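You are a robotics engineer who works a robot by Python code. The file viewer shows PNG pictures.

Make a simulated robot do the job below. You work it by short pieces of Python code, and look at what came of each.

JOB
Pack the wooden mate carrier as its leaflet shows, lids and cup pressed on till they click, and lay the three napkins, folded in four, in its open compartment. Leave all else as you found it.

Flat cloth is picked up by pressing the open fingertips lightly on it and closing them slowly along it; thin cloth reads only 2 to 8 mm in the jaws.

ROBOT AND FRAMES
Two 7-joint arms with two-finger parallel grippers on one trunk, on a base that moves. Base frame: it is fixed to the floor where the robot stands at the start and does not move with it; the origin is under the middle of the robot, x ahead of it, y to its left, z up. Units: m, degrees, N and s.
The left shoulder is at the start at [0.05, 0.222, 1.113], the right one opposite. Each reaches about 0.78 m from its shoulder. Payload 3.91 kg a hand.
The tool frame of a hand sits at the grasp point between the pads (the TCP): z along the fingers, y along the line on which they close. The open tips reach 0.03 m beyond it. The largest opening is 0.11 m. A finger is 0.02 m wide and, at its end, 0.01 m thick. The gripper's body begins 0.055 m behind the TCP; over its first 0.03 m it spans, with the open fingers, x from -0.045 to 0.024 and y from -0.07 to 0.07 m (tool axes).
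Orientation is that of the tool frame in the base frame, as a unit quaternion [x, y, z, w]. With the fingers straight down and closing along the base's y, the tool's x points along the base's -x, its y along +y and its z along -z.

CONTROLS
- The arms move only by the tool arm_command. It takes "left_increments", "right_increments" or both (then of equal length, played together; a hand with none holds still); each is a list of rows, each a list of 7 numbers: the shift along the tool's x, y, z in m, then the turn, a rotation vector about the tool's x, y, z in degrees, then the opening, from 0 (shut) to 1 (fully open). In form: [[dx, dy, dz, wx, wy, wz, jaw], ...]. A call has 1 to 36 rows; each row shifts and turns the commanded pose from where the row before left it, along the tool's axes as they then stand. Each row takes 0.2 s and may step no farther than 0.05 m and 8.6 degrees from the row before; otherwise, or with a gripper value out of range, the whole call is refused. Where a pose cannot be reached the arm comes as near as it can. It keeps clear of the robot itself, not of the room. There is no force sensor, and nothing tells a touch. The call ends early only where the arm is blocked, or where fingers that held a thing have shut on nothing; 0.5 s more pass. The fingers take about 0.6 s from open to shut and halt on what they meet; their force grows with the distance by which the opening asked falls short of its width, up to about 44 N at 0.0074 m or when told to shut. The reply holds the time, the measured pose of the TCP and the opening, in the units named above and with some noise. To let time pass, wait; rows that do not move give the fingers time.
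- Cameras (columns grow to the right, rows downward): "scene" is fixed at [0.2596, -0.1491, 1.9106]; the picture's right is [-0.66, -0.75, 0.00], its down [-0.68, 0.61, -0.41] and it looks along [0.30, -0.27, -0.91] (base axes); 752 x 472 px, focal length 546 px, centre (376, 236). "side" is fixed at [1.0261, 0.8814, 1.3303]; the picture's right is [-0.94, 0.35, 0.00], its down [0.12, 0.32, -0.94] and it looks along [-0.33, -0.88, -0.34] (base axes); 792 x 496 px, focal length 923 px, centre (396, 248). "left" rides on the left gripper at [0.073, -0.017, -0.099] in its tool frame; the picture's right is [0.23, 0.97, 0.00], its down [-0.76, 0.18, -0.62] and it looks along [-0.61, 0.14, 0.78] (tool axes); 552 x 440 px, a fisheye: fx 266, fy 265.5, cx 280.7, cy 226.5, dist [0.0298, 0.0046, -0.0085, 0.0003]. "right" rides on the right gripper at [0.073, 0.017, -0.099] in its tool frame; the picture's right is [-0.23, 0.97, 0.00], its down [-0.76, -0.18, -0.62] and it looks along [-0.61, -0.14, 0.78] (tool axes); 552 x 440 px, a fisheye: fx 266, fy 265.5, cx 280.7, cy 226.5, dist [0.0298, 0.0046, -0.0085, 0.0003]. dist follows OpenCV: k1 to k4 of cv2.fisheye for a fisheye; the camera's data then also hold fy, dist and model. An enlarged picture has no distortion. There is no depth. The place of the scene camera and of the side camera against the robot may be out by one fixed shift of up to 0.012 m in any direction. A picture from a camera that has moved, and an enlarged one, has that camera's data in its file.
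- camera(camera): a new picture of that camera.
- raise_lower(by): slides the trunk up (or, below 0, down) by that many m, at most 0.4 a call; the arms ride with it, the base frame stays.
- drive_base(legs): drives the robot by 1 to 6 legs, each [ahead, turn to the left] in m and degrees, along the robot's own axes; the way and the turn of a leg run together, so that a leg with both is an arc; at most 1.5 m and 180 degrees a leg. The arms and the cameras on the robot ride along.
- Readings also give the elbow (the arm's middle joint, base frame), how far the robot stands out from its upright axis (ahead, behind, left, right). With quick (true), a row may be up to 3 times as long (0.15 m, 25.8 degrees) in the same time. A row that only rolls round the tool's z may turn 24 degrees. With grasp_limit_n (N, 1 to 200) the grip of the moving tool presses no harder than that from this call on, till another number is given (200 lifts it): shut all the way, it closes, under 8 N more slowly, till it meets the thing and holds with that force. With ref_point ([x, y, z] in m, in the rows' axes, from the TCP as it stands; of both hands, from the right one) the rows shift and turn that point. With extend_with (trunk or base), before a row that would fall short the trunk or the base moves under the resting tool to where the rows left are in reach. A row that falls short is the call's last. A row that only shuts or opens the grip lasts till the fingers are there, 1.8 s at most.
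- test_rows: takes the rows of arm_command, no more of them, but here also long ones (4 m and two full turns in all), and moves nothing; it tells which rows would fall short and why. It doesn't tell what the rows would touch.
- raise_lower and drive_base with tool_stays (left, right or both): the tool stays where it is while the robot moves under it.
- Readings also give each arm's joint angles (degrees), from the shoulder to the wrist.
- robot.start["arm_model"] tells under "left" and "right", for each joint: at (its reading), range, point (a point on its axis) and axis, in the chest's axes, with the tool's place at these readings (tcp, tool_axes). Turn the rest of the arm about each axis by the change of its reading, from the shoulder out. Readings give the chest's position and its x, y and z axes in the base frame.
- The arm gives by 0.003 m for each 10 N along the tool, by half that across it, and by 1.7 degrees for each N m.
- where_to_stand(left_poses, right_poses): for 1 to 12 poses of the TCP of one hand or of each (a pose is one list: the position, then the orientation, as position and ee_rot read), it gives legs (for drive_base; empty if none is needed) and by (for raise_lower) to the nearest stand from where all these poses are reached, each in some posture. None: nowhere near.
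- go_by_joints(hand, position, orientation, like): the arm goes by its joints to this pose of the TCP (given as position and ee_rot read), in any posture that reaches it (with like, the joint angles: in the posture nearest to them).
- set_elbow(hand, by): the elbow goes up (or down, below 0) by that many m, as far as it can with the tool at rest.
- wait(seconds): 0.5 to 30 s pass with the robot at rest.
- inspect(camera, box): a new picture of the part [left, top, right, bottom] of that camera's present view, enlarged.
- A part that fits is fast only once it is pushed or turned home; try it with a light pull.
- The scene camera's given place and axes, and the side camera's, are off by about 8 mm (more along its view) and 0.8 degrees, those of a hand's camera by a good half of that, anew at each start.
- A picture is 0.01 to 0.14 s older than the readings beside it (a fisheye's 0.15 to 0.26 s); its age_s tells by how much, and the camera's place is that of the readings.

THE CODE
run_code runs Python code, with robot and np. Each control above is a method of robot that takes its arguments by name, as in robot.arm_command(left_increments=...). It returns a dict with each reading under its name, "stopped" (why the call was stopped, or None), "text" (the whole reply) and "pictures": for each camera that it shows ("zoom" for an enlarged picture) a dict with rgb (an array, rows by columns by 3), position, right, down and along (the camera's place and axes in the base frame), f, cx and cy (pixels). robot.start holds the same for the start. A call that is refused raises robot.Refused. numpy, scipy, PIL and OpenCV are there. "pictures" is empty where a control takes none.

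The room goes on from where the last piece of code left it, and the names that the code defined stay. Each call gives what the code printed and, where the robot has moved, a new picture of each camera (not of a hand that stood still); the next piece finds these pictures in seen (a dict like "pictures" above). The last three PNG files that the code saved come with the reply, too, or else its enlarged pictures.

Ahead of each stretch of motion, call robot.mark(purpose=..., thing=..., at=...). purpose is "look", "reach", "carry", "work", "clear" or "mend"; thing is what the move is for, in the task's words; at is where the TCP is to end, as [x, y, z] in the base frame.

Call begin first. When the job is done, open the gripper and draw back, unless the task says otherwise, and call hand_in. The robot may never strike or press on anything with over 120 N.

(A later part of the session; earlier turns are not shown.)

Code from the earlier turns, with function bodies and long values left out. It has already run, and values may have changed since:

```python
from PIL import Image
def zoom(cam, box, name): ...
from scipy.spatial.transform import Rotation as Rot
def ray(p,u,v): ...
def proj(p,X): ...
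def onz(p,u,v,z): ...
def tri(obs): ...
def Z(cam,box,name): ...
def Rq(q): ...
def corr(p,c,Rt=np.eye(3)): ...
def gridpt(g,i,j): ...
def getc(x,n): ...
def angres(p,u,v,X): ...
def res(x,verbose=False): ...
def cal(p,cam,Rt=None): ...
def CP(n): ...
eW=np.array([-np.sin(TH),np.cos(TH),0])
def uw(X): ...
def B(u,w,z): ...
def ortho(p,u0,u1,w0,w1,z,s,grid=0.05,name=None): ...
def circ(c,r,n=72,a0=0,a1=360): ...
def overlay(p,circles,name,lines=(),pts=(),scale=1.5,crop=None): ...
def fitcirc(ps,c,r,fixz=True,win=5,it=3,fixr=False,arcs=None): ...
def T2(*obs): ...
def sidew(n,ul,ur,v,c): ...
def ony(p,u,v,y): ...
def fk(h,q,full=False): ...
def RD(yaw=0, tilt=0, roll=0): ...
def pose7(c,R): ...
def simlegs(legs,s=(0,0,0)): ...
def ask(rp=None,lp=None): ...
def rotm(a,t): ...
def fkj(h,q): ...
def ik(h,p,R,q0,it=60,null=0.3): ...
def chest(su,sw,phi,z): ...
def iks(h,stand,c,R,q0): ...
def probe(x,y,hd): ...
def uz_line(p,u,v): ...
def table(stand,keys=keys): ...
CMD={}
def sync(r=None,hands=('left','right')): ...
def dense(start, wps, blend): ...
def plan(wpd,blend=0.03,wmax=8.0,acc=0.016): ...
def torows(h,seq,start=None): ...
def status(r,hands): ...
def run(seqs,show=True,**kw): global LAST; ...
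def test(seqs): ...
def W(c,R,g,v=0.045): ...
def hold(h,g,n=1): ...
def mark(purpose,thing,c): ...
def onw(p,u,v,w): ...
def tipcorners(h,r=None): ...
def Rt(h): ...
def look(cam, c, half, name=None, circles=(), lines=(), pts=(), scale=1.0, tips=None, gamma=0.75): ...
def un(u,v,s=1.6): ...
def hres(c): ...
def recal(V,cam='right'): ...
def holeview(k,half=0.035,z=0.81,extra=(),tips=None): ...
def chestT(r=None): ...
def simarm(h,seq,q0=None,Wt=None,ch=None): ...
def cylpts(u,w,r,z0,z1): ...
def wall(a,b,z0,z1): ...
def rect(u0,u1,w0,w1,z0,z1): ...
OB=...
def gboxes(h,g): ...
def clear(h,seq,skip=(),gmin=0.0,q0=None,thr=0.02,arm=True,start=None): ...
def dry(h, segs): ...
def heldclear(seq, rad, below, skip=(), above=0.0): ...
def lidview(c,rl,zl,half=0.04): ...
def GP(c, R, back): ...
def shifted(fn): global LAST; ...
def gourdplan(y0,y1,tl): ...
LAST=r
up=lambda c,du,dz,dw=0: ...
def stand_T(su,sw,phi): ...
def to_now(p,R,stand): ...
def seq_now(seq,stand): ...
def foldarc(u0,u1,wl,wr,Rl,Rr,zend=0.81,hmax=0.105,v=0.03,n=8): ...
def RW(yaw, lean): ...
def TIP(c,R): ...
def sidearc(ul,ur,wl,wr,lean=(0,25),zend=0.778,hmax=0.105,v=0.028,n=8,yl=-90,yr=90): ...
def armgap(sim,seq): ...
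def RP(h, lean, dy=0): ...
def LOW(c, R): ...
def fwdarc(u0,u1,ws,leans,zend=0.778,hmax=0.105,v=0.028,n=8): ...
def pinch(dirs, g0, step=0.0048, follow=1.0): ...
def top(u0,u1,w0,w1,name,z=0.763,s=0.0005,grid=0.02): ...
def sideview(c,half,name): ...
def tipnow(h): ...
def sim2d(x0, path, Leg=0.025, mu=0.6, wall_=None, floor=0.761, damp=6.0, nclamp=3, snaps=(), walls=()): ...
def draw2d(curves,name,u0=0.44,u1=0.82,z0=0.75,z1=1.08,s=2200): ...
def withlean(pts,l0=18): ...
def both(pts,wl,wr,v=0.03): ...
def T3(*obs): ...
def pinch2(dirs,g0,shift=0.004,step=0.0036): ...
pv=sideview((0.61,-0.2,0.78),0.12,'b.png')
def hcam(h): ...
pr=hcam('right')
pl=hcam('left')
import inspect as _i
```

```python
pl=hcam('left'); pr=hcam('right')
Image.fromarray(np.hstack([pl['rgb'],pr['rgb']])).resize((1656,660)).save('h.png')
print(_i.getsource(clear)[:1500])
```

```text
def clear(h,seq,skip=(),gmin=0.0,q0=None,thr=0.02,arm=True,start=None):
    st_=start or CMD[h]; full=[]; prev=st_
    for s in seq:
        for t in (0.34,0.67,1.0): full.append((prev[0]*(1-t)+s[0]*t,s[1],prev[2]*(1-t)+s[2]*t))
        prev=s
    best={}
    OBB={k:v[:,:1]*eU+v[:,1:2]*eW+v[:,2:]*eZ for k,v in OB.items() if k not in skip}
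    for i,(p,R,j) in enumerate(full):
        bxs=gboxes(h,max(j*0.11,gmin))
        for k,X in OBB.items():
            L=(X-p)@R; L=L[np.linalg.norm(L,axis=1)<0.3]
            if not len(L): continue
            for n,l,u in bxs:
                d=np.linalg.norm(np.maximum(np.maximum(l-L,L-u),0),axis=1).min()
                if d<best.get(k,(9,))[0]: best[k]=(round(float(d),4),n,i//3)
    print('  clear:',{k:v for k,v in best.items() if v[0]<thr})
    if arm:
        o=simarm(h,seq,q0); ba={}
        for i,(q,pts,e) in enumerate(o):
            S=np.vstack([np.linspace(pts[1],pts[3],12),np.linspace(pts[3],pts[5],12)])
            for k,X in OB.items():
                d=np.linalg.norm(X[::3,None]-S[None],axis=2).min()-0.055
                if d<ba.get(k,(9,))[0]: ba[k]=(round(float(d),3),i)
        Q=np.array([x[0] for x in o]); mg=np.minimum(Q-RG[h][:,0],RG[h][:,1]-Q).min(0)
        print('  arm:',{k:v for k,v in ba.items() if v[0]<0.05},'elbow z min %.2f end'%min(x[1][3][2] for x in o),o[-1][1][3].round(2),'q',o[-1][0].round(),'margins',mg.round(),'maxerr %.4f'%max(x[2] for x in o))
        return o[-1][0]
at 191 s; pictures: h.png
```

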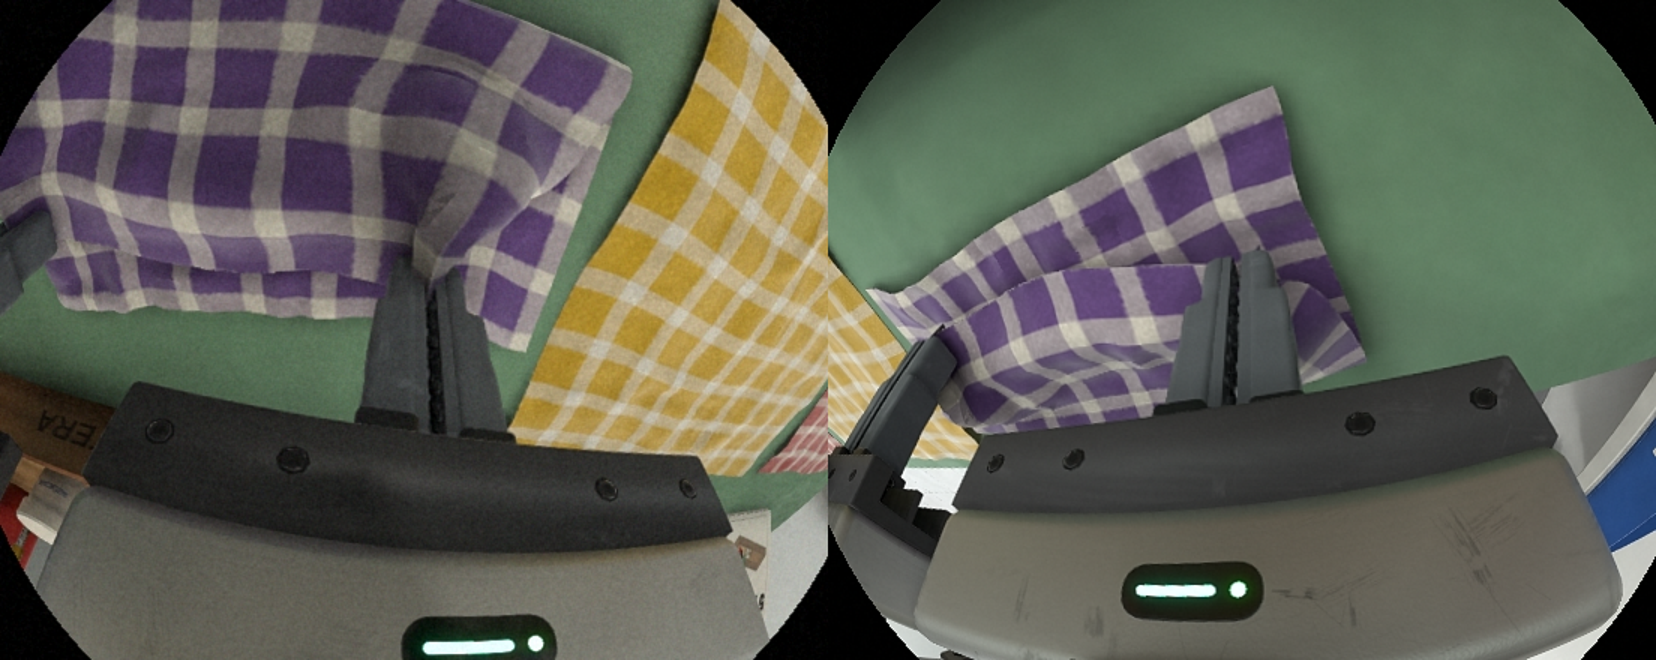

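```python
RL=RP('left',-4,7); RR_=RP('right',-4,7)
dv=np.array([-np.sin(np.radians(7)),np.cos(np.radians(7)),0])
cl=np.array([0.645,-0.128,0.7615]); cr=cl-dv*0.174
print(cl,cr)
s=plan({'left':[W(LOW(cl+[-0.002,0,0.012],RL),RL,0,0.015),W(LOW(cl,RL),RL,0,0.006)],'right':[W(LOW(cr+[-0.002,0,0.012],RR_),RR_,0,0.015),W(LOW(cr,RR_),RR_,0,0.006)]},blend=0.008)
t=test(s)
if 'every row is in reach' in t['text']:
    mark('work','purple napkin',LOW(cl,RL))
    r=run(s)
    sideview((0.6,-0.2,0.79),0.16,'s.png')
    pl=hcam('left'); pr=hcam('right')
    Image.fromarray(np.hstack([pl['rgb'],pr['rgb']])).resize((1656,660)).save('h.png')
    top(0.46,0.76,-0.42,-0.02,'t.png')
```

```text
[ 0.645  -0.128   0.7615] [ 0.6662 -0.3007  0.7615]
6 rows: every row is in reach
left uwz [ 0.6513 -0.1273  0.794 ] err mm [-1.6 -0.5  1.9] rot err [ 0.2   0.16 -0.14] grip 0.002 q [ 64.  11. -98.  91.  60. -78.  72.] elbow [0.5  0.12 1.05]
right uwz [ 0.6735 -0.299   0.7937] err mm [-0.6  0.4  1.6] rot err [ 0.02 -0.12  0.09] grip 0.002 q [  52.   52.  -87.  118. -128.   78.   83.] elbow [ 0.64 -0.58  1.06]
t 192.5 chest [ 0.2924 -0.2305  1.1775] stopped None
at 193 s; pictures: scene, right, left, side, s.png, h.png, t.png
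```

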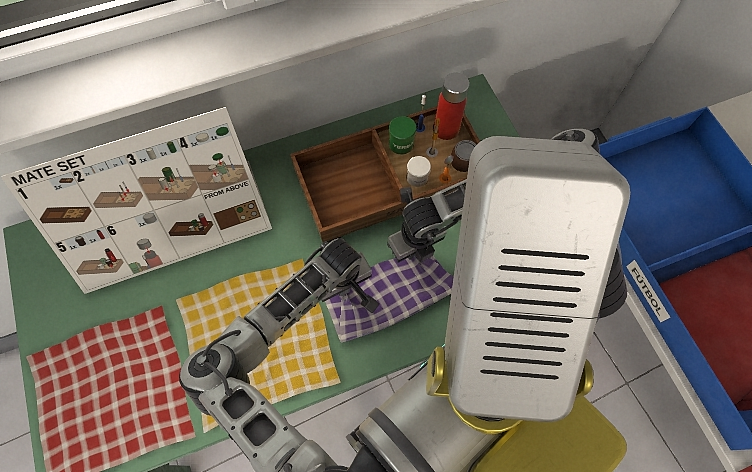

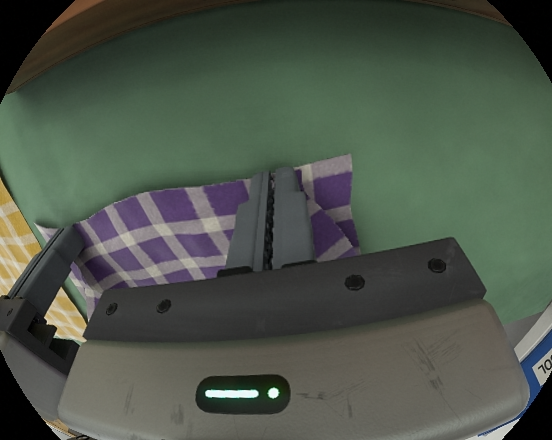

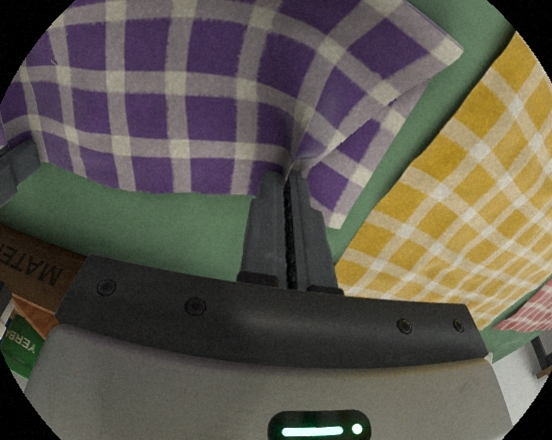

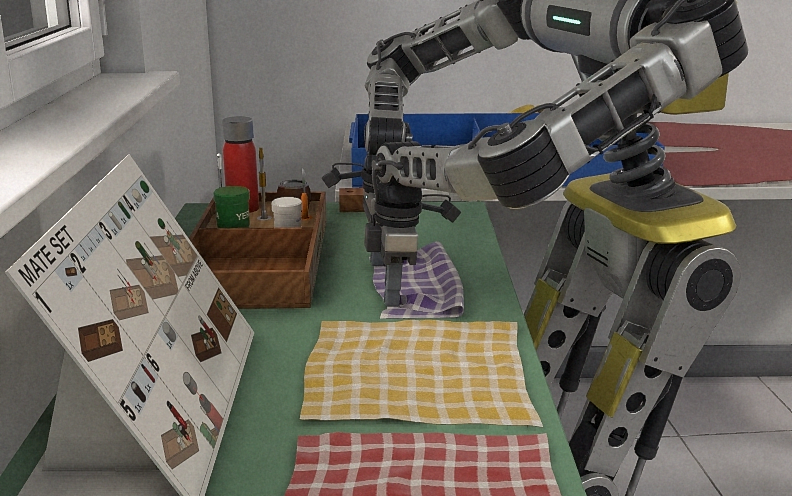

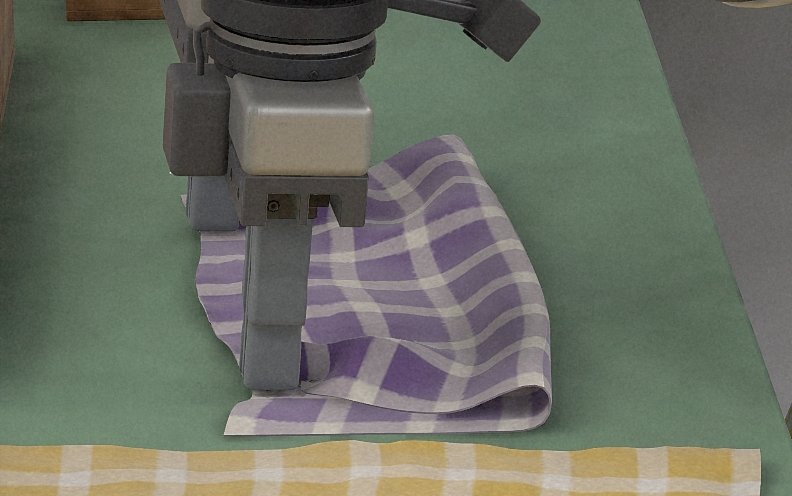

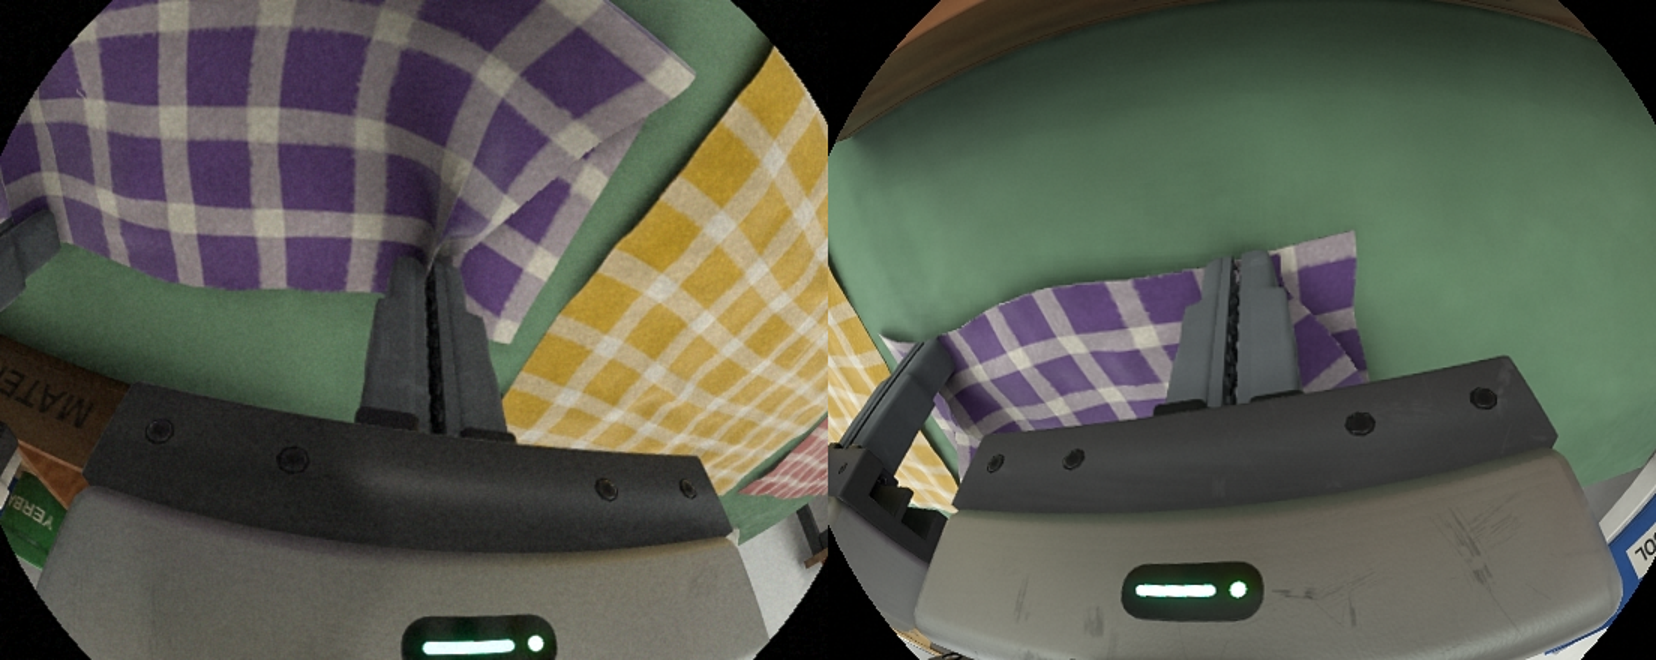

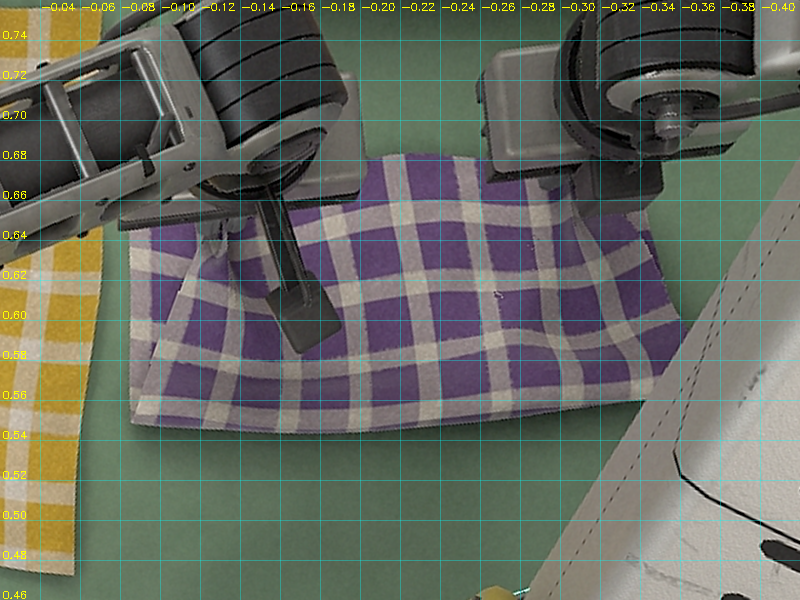

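```python
s={}
for h,sg in (('left',1),('right',-1)):
    p,R,_=CMD[h]; d=B(*dv)*sg
    s[h]=[(p+d*(g-0.002)/2,R,g/0.11) for g in (0.013,0.022,0.031,0.040)]
mark('work','purple napkin',tuple(uw(s['left'][-1][0])))
r=run(s)
# lift clear
pL=uw(CMD['left'][0]); pR=uw(CMD['right'][0])
s=plan({'left':[W(pL+[0,0,0.045],RL,0.045,0.025)],'right':[W(pR+[0,0,0.045],RR_,0.045,0.025)]})
mark('clear','purple napkin',tuple(pL+[0,0,0.045]))
r=run(s)
sideview((0.6,-0.2,0.79),0.16,'s.png')
pl=hcam('left'); pr=hcam('right')
Image.fromarray(np.hstack([pl['rgb'],pr['rgb']])).resize((1656,660)).save('h.png')
top(0.46,0.76,-0.42,-0.02,'t.png')
```

```text
left uwz [ 0.6499 -0.1091  0.7933] err mm [-0.6 -1.2  1.2] rot err [-0.15  0.19 -0.26] grip 0.04 q [ 64.  14. -97.  93.  61. -77.  71.] elbow [0.5  0.13 1.05]
right uwz [ 0.6752 -0.3178  0.7929] err mm [-1.1  0.5  0.8] rot err [ 0.16 -0.2   0.09] grip 0.0399 q [  52.   56.  -87.  119. -128.   76.   81.] elbow [ 0.63 -0.59  1.06]
t 193.7 chest [ 0.293  -0.2305  1.1773] stopped None
left uwz [ 0.6496 -0.1088  0.8375] err mm [-0.9 -0.9  0.4] rot err [-0.13  0.08 -0.26] grip 0.0461 q [ 69.  15. -95.  98.  64. -81.  73.] elbow [0.5  0.14 1.07]
right uwz [ 0.6756 -0.3186  0.838 ] err mm [-0.7 -0.2  0.9] rot err [ 0.16 -0.2   0.09] grip 0.0439 q [  55.   58.  -84.  125. -123.   81.   81.] elbow [ 0.63 -0.6   1.08]
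t 195.1 chest [ 0.2931 -0.2305  1.1774] stopped None
at 195 s; pictures: scene, right, left, side, s.png, h.png, t.png
```

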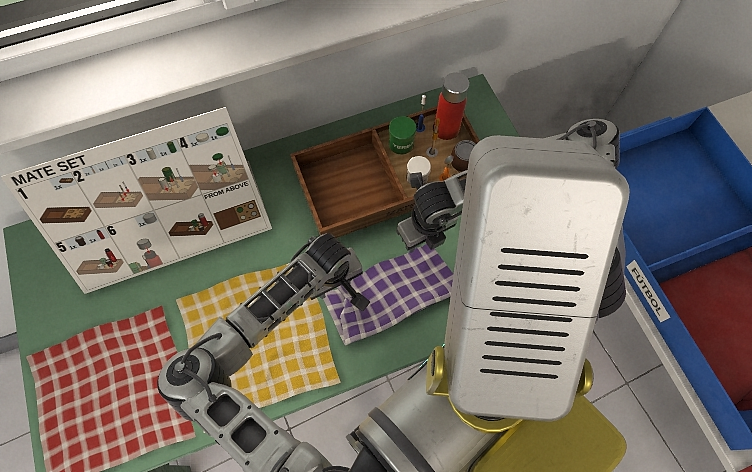

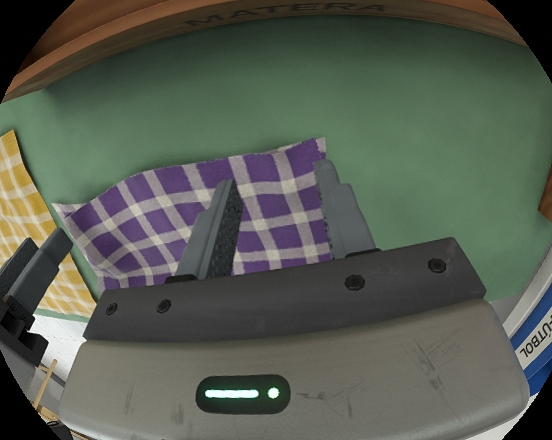

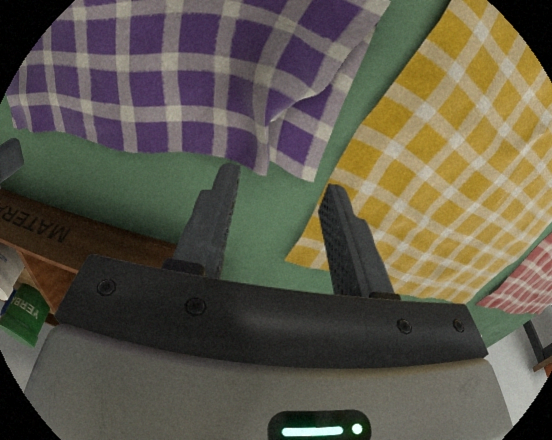

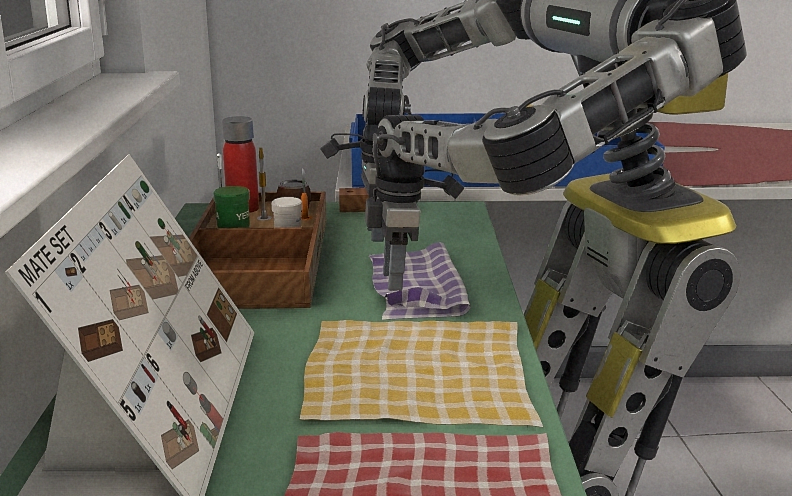

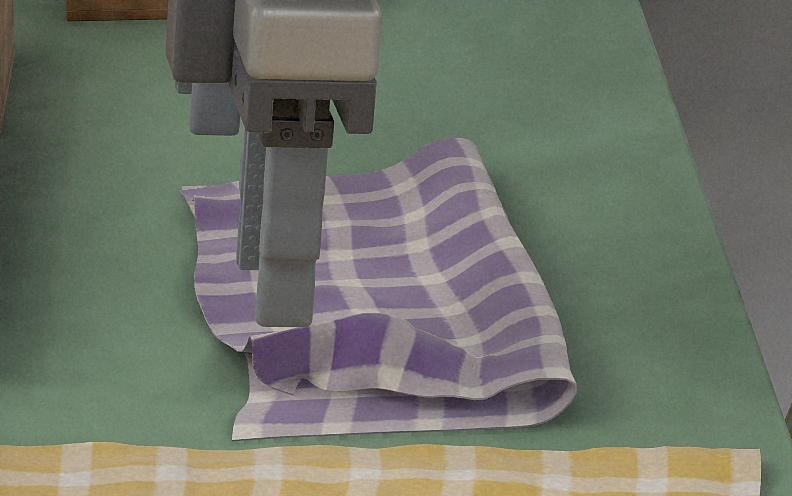

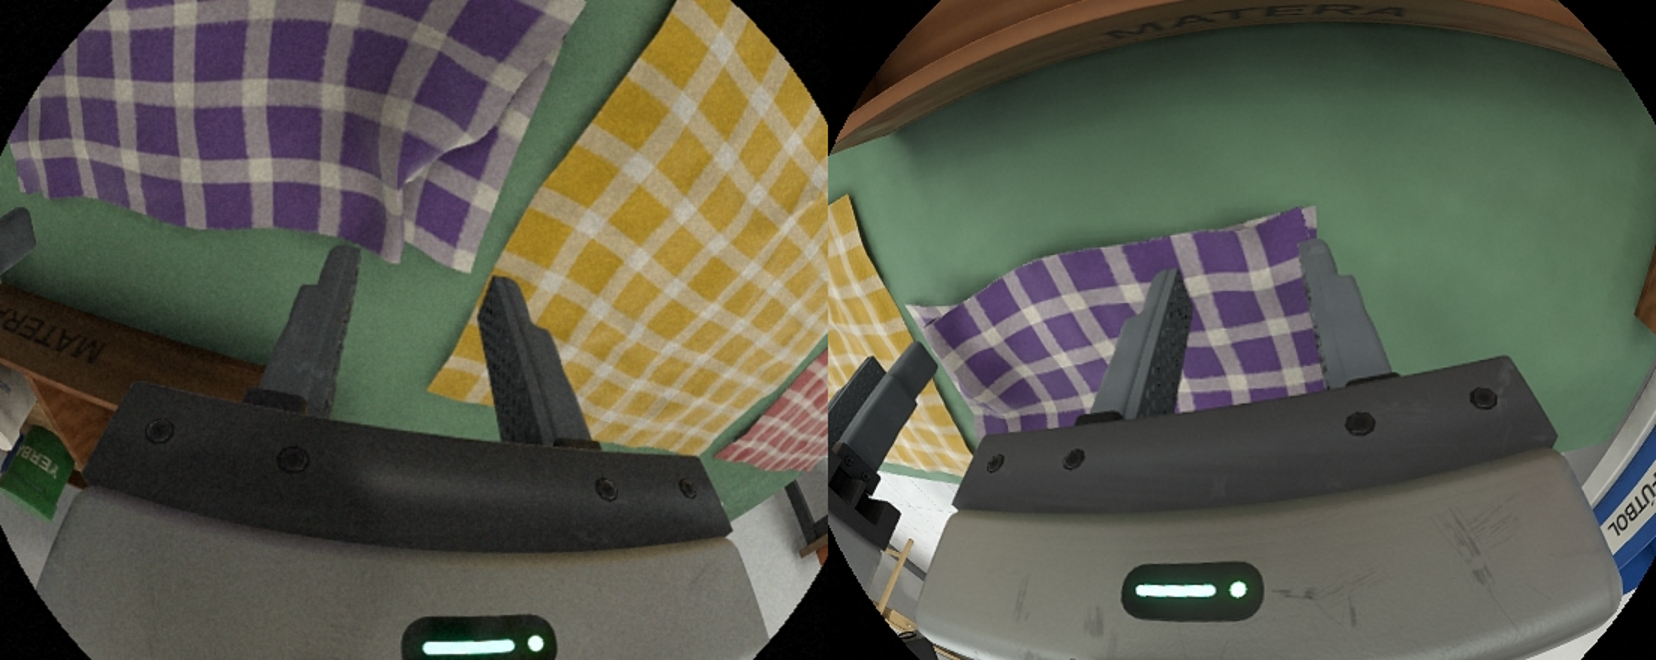

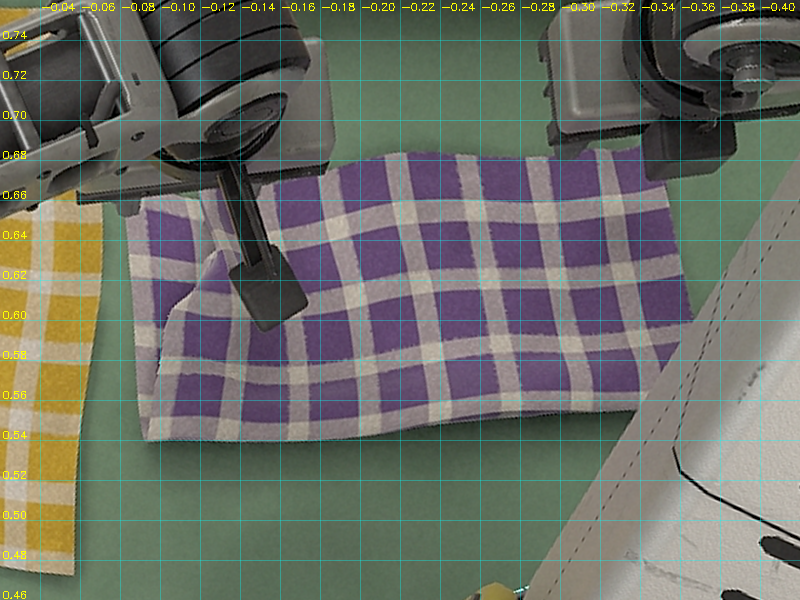

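```python
Rp=RD(187); cP=np.array([0.613,-0.218,0.7583])
def RU(yaw,lean):
    # closing along u (yaw +-90); lean>0: wrist leans away from the robot (+u)
    return Rot.from_rotvec(eW*np.radians(lean)).as_matrix()@RD(yaw)
RLw=RD(-90)
wl=[W((0.60,0.0,0.875),RD(-35),0.06,0.045),W((0.53,0.08,0.885),RD(-70),0.07,0.045)]
wr=[W(TIP(cP+[0.012,-0.02,0.04],Rp),Rp,0.08,0.035),W(TIP(cP+[0,0,0.012],Rp),Rp,0.08,0.02)]
s1=plan({'left':wl,'right':wr},blend=0.03)
test(s1); 
sim={h:simarm(h,s1[h]) for h in s1}; print('gap',armgap(sim,s1))
q=clear('right',s1['right']); clear('left',s1['left'])
sv=CMD['right']; CMD['right']=[B(*TIP(cP,Rp)),Rp,0]
wc=-0.229
def lay(wc,z0,lean=30,u0=0.962,L=0.12,uend=0.838):
    Ra=RU(90,-lean)
    return [W(TIP((u0,wc,z0+L-0.005),Ra),Ra,0,0.03),W(TIP((u0-0.035,wc,z0+L-0.022),Ra),Ra,0,0.02),W(TIP((uend+0.025,wc,z0+0.045),Ra),Ra,0,0.02),W(TIP((uend,wc,z0+0.017),Ra),Ra,0,0.015)]
Ra=RU(90,-30)
segs=[('lift',[W(TIP(cP+[0,0,0.19],Rp),Rp,0,0.03)],0.02,(),0),('carry',[W(TIP((0.80,wc,0.975),RU(125,-20)),RU(125,-20),0,0.04),W(TIP((0.94,wc,0.96),Ra),Ra,0,0.03)],0.05,(),0),('lay',lay(wc,0.768),0.02,(),0.02)]
svq=LAST['right_joint angles']; LAST['right_joint angles']=list(q)
o=dry('right',segs); LAST['right_joint angles']=svq; CMD['right']=sv
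allseq=s1['right']+[x for s_ in o for x in s_['right']]
test({'right':allseq})
```

```text
19 rows: every row is in reach
gap 0.21328852151845576
  clear: {}
  arm: {} elbow z min 1.02 end [ 0.66 -0.5   1.02] q [  52.   35.  -88.  117. -127.   86.   95.] margins [115.  58.  59.  19.  37.  28.  77.] maxerr 0.0000
  clear: {}
  arm: {} elbow z min 1.07 end [0.34 0.28 1.15] q [  81.   59. -102.  127.   74.  -77.  -20.] margins [ 89.  39.  45.  17.  90.  34. 101.] maxerr 0.0000
lift 8
  clear: {}
  arm: {} elbow z min 1.02 end [ 0.69 -0.48  1.09] q [ 69.  34. -71. 130. -99. 106. 104.] margins [101.  57.  59.  14.  37.   9.  68.] maxerr 0.0000
carry 15
  clear: {}
  arm: {} elbow z min 1.09 end [ 0.7  -0.48  1.1 ] q [  70.   33.  -64.   85. -135.   89.  153.] margins [99. 56. 76. 15. 29.  9. 19.] maxerr 0.0000
lay 13
  clear: {'carrier': (0.0051, 'fin', 12)}
  arm: {} elbow z min 1.01 end [ 0.65 -0.5   1.01] q [  49.   35.  -74.   97. -154.   79.  172.] margins [101.  54.  73.  47.  10.  28.   0.] maxerr 0.0001
55 rows: every row is in reach
at 195 s; pictures: scene, side
```

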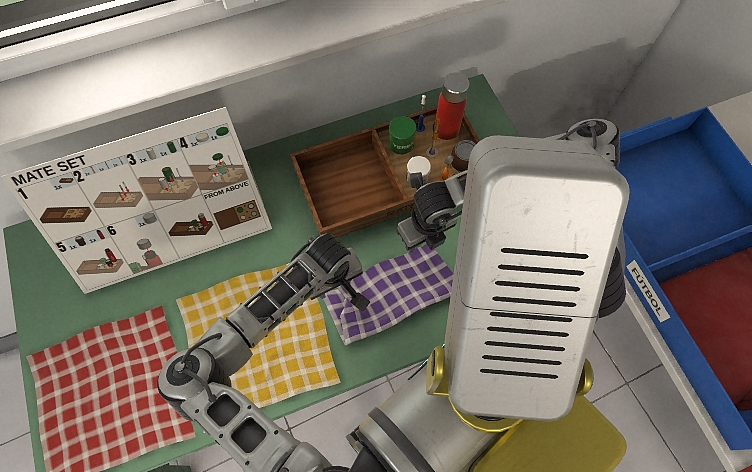

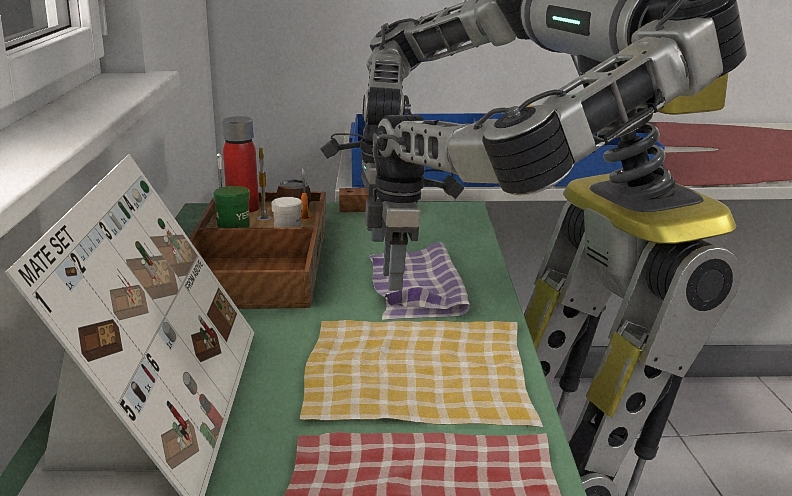

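```python
wr=[W(TIP(cP+[0.012,-0.02,0.04],Rp),Rp,0.08,0.035),W(TIP(cP+[0,0,0.012],Rp),Rp,0.08,0.02),W(TIP(cP,Rp),Rp,0.08,0.005)]
wl=[W((0.60,0.0,0.875),RD(-30),0.06,0.045),W((0.545,0.065,0.885),RD(-55),0.07,0.045),W((0.54,0.07,0.885),RD(-57),0.07,0.045)]
s1=plan({'left':wl,'right':wr},blend=0.02)
t=test(s1); assert 'every row is in reach' in t['text']
mark('reach','purple napkin',TIP(cP,Rp))
r=run(s1)
sideview((0.61,-0.22,0.79),0.16,'s.png')
pl=hcam('left'); pr=hcam('right')
Image.fromarray(np.hstack([pl['rgb'],pr['rgb']])).resize((1656,660)).save('h.png')
top(0.46,0.76,-0.42,-0.02,'t.png')
```

```text
18 rows: every row is in reach
left uwz [0.5392 0.07   0.8855] err mm [-0.8 -0.   0.5] rot err [-0.07  0.15 -0.1 ] grip 0.0698 q [  79.   56. -100.  126.   74.  -78.   -6.] elbow [0.35 0.28 1.14]
right uwz [ 0.612  -0.2177  0.7914] err mm [-1.   0.3  3.1] rot err [ 0.03 -0.11  0.1 ] grip 0.0789 q [  52.   35.  -89.  116. -128.   85.   95.] elbow [ 0.66 -0.5   1.02]
t 199.1 chest [ 0.2926 -0.2305  1.1774] stopped None
at 199 s; pictures: scene, right, left, side, s.png, h.png, t.png
```

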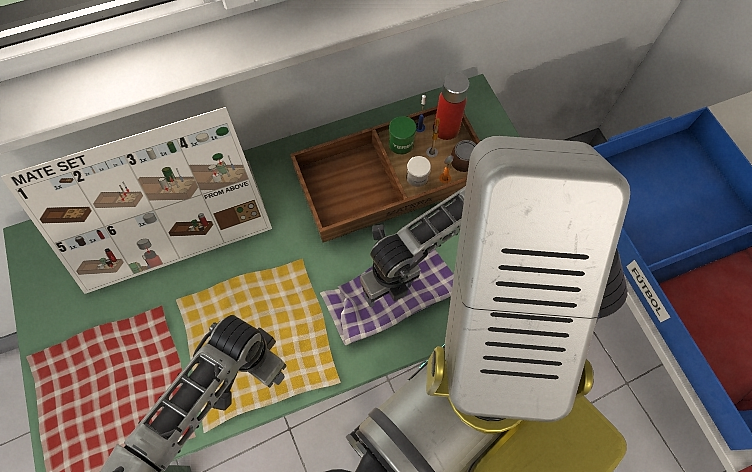

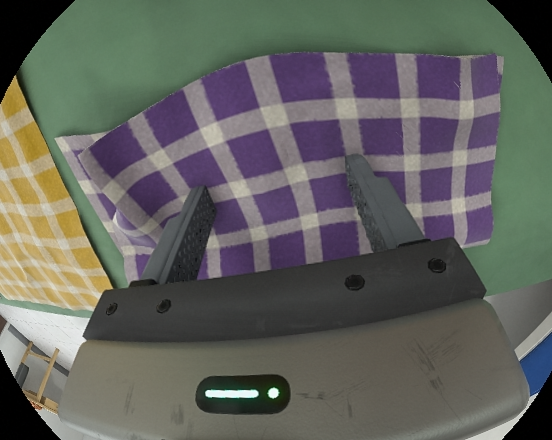

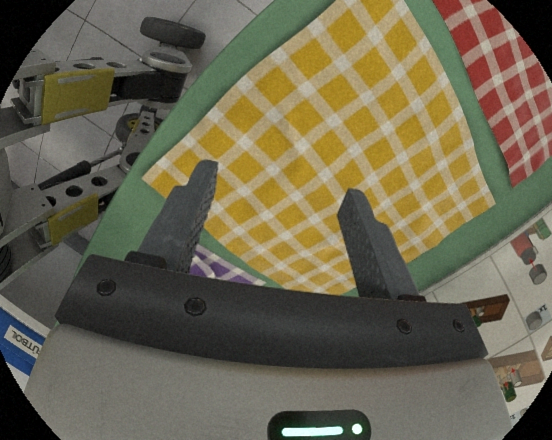

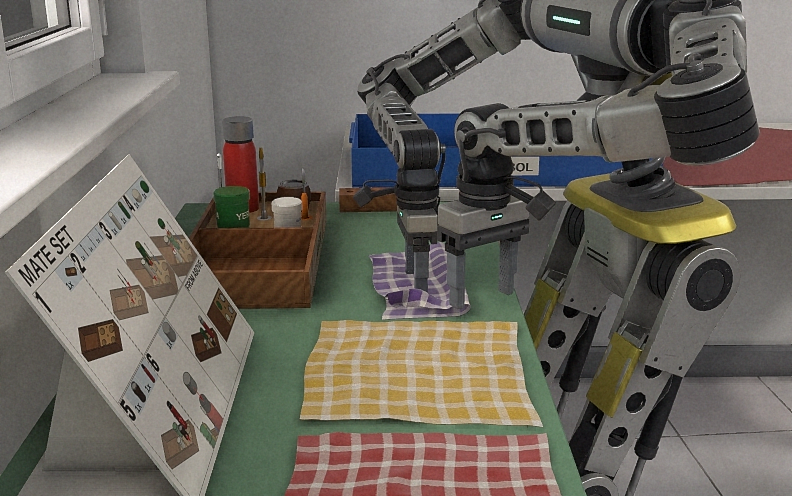

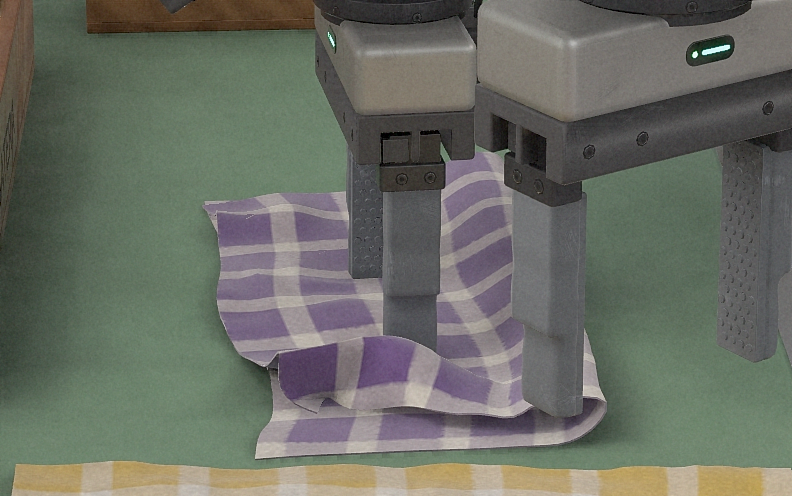

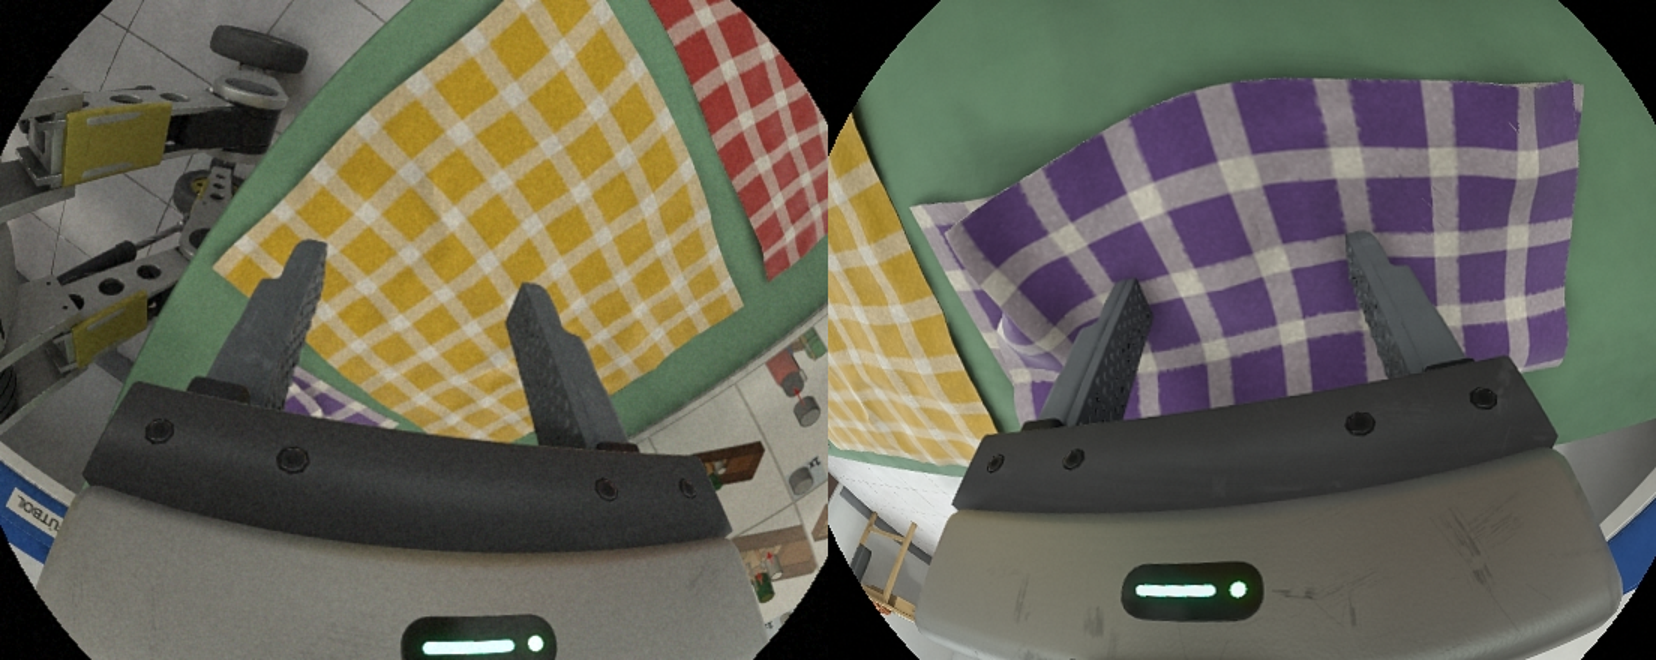

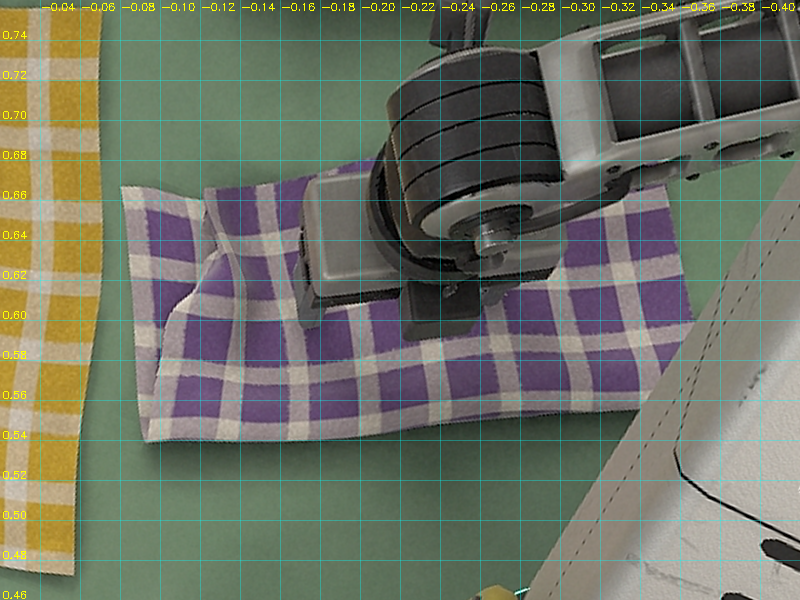

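```python
mark('work','purple napkin',TIP(cP,Rp))
p,R,_=CMD['right']
s={'right':[(p-np.array([0,0,0.0007]),R,g/0.11) for g in (0.074,0.067,0.059,0.051,0.043,0.035,0.027,0.019,0.0125,0)]}
r=run(s)
sideview((0.61,-0.22,0.79),0.16,'s.png')
pl=hcam('left'); pr=hcam('right')
Image.fromarray(np.hstack([pl['rgb'],pr['rgb']])).resize((1656,660)).save('h.png')
top(0.46,0.76,-0.42,-0.02,'t.png')
```

```text
right uwz [ 0.6124 -0.2174  0.7918] err mm [-0.6  0.6  4.2] rot err [ 0.03 -0.11 -0.13] grip 0.0064 q [  51.   35.  -89.  116. -128.   85.   95.] elbow [ 0.66 -0.5   1.02]
t 207.8 chest [ 0.2925 -0.2306  1.1772] stopped None
at 208 s; pictures: scene, right, side, s.png, h.png, t.png
```

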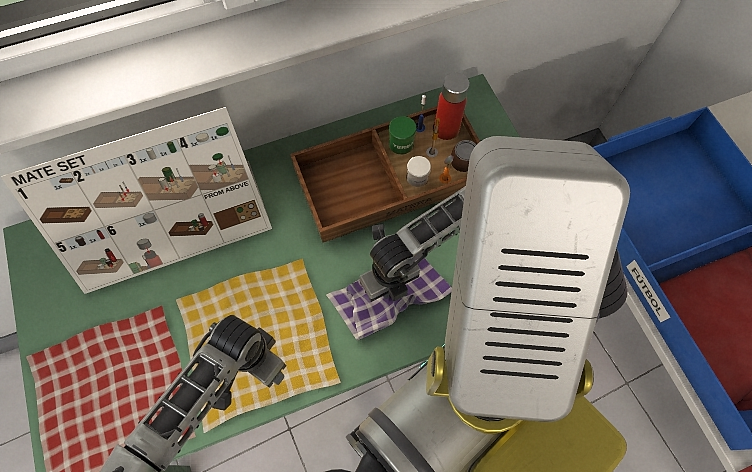

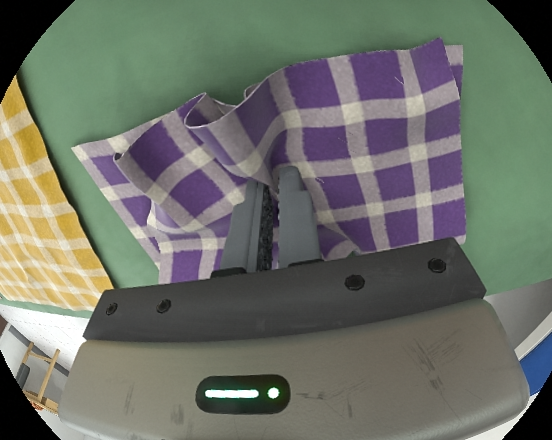

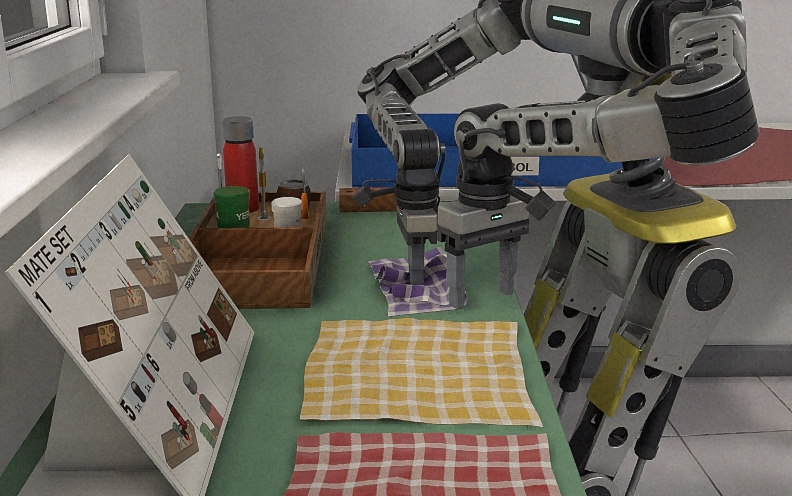

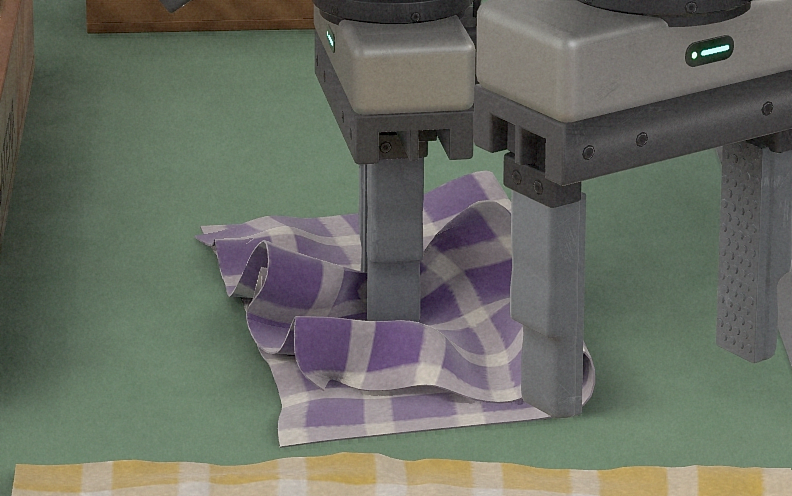

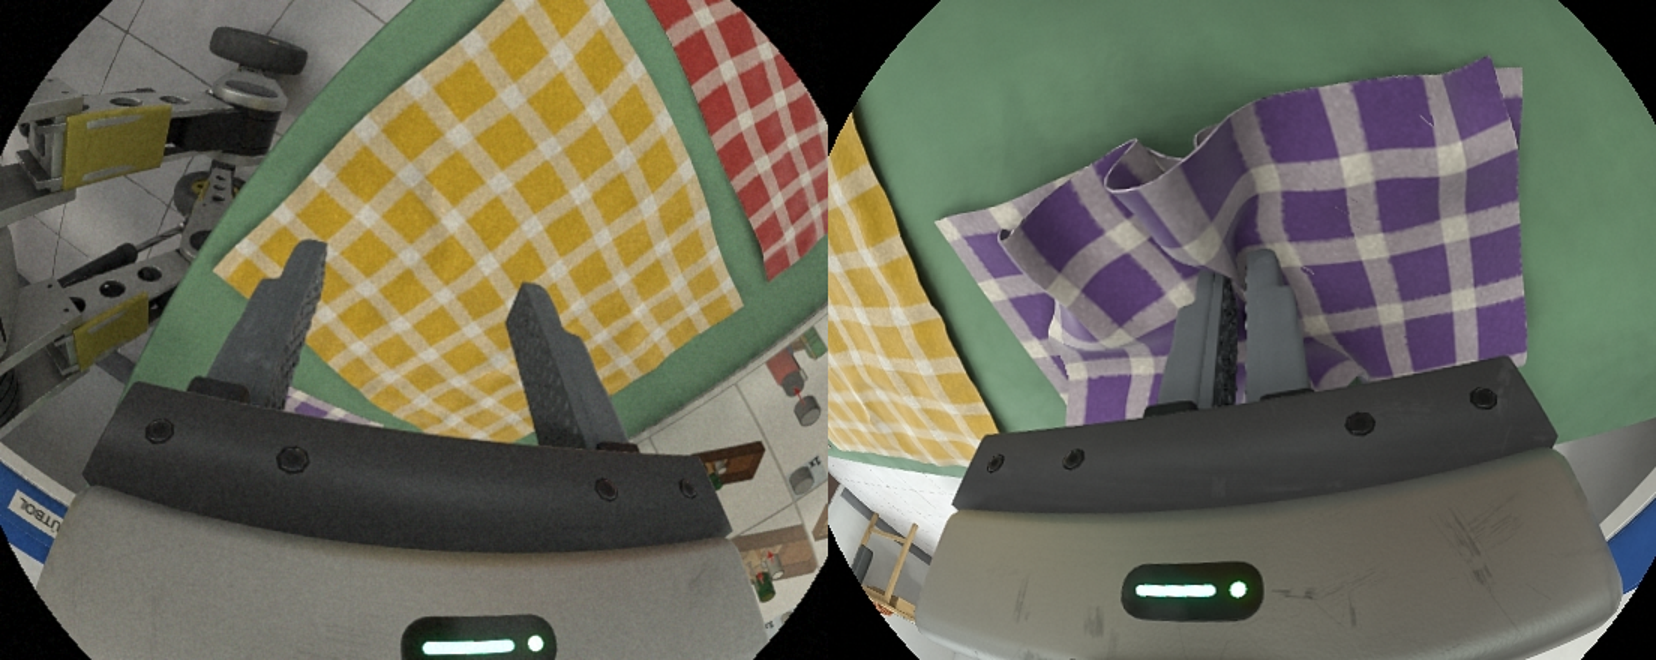

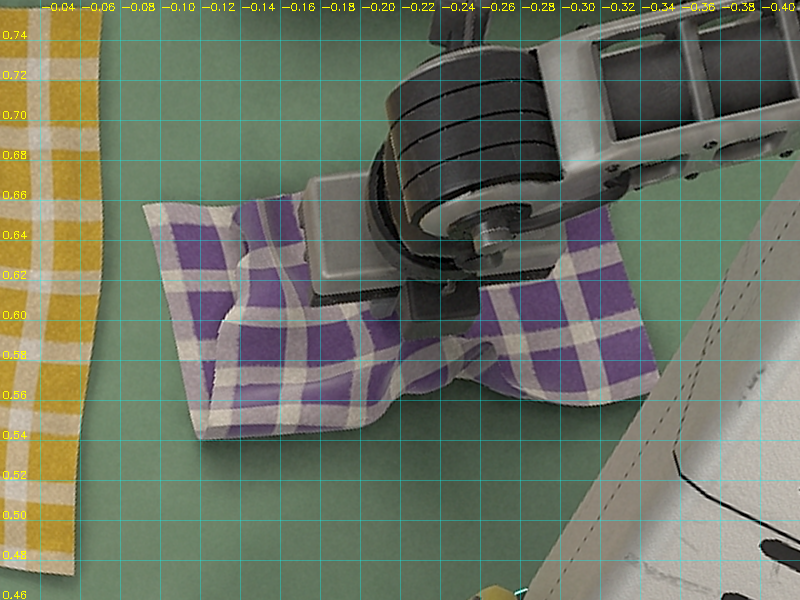

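```python
s=plan({'right':[W(TIP(cP+[0,0,0.065],Rp),Rp,0,0.015)]})
mark('carry','purple napkin',TIP(cP+[0,0,0.19],Rp))
r=run(s)
sideview((0.61,-0.22,0.81),0.16,'s.png')
pl=hcam('left'); pr=hcam('right')
Image.fromarray(np.hstack([pl['rgb'],pr['rgb']])).resize((1656,660)).save('h.png')
top(0.46,0.76,-0.42,-0.02,'t.png')
```

```text
right uwz [ 0.6127 -0.2181  0.8534] err mm [-0.3 -0.1  0.1] rot err [-0.14  0.09 -0.13] grip 0.0025 q [  56.   36.  -84.  123. -120.   93.   98.] elbow [ 0.67 -0.5   1.04]
t 209.5 chest [ 0.2931 -0.2305  1.1772] stopped None
at 209 s; pictures: scene, right, side, s.png, h.png, t.png
```

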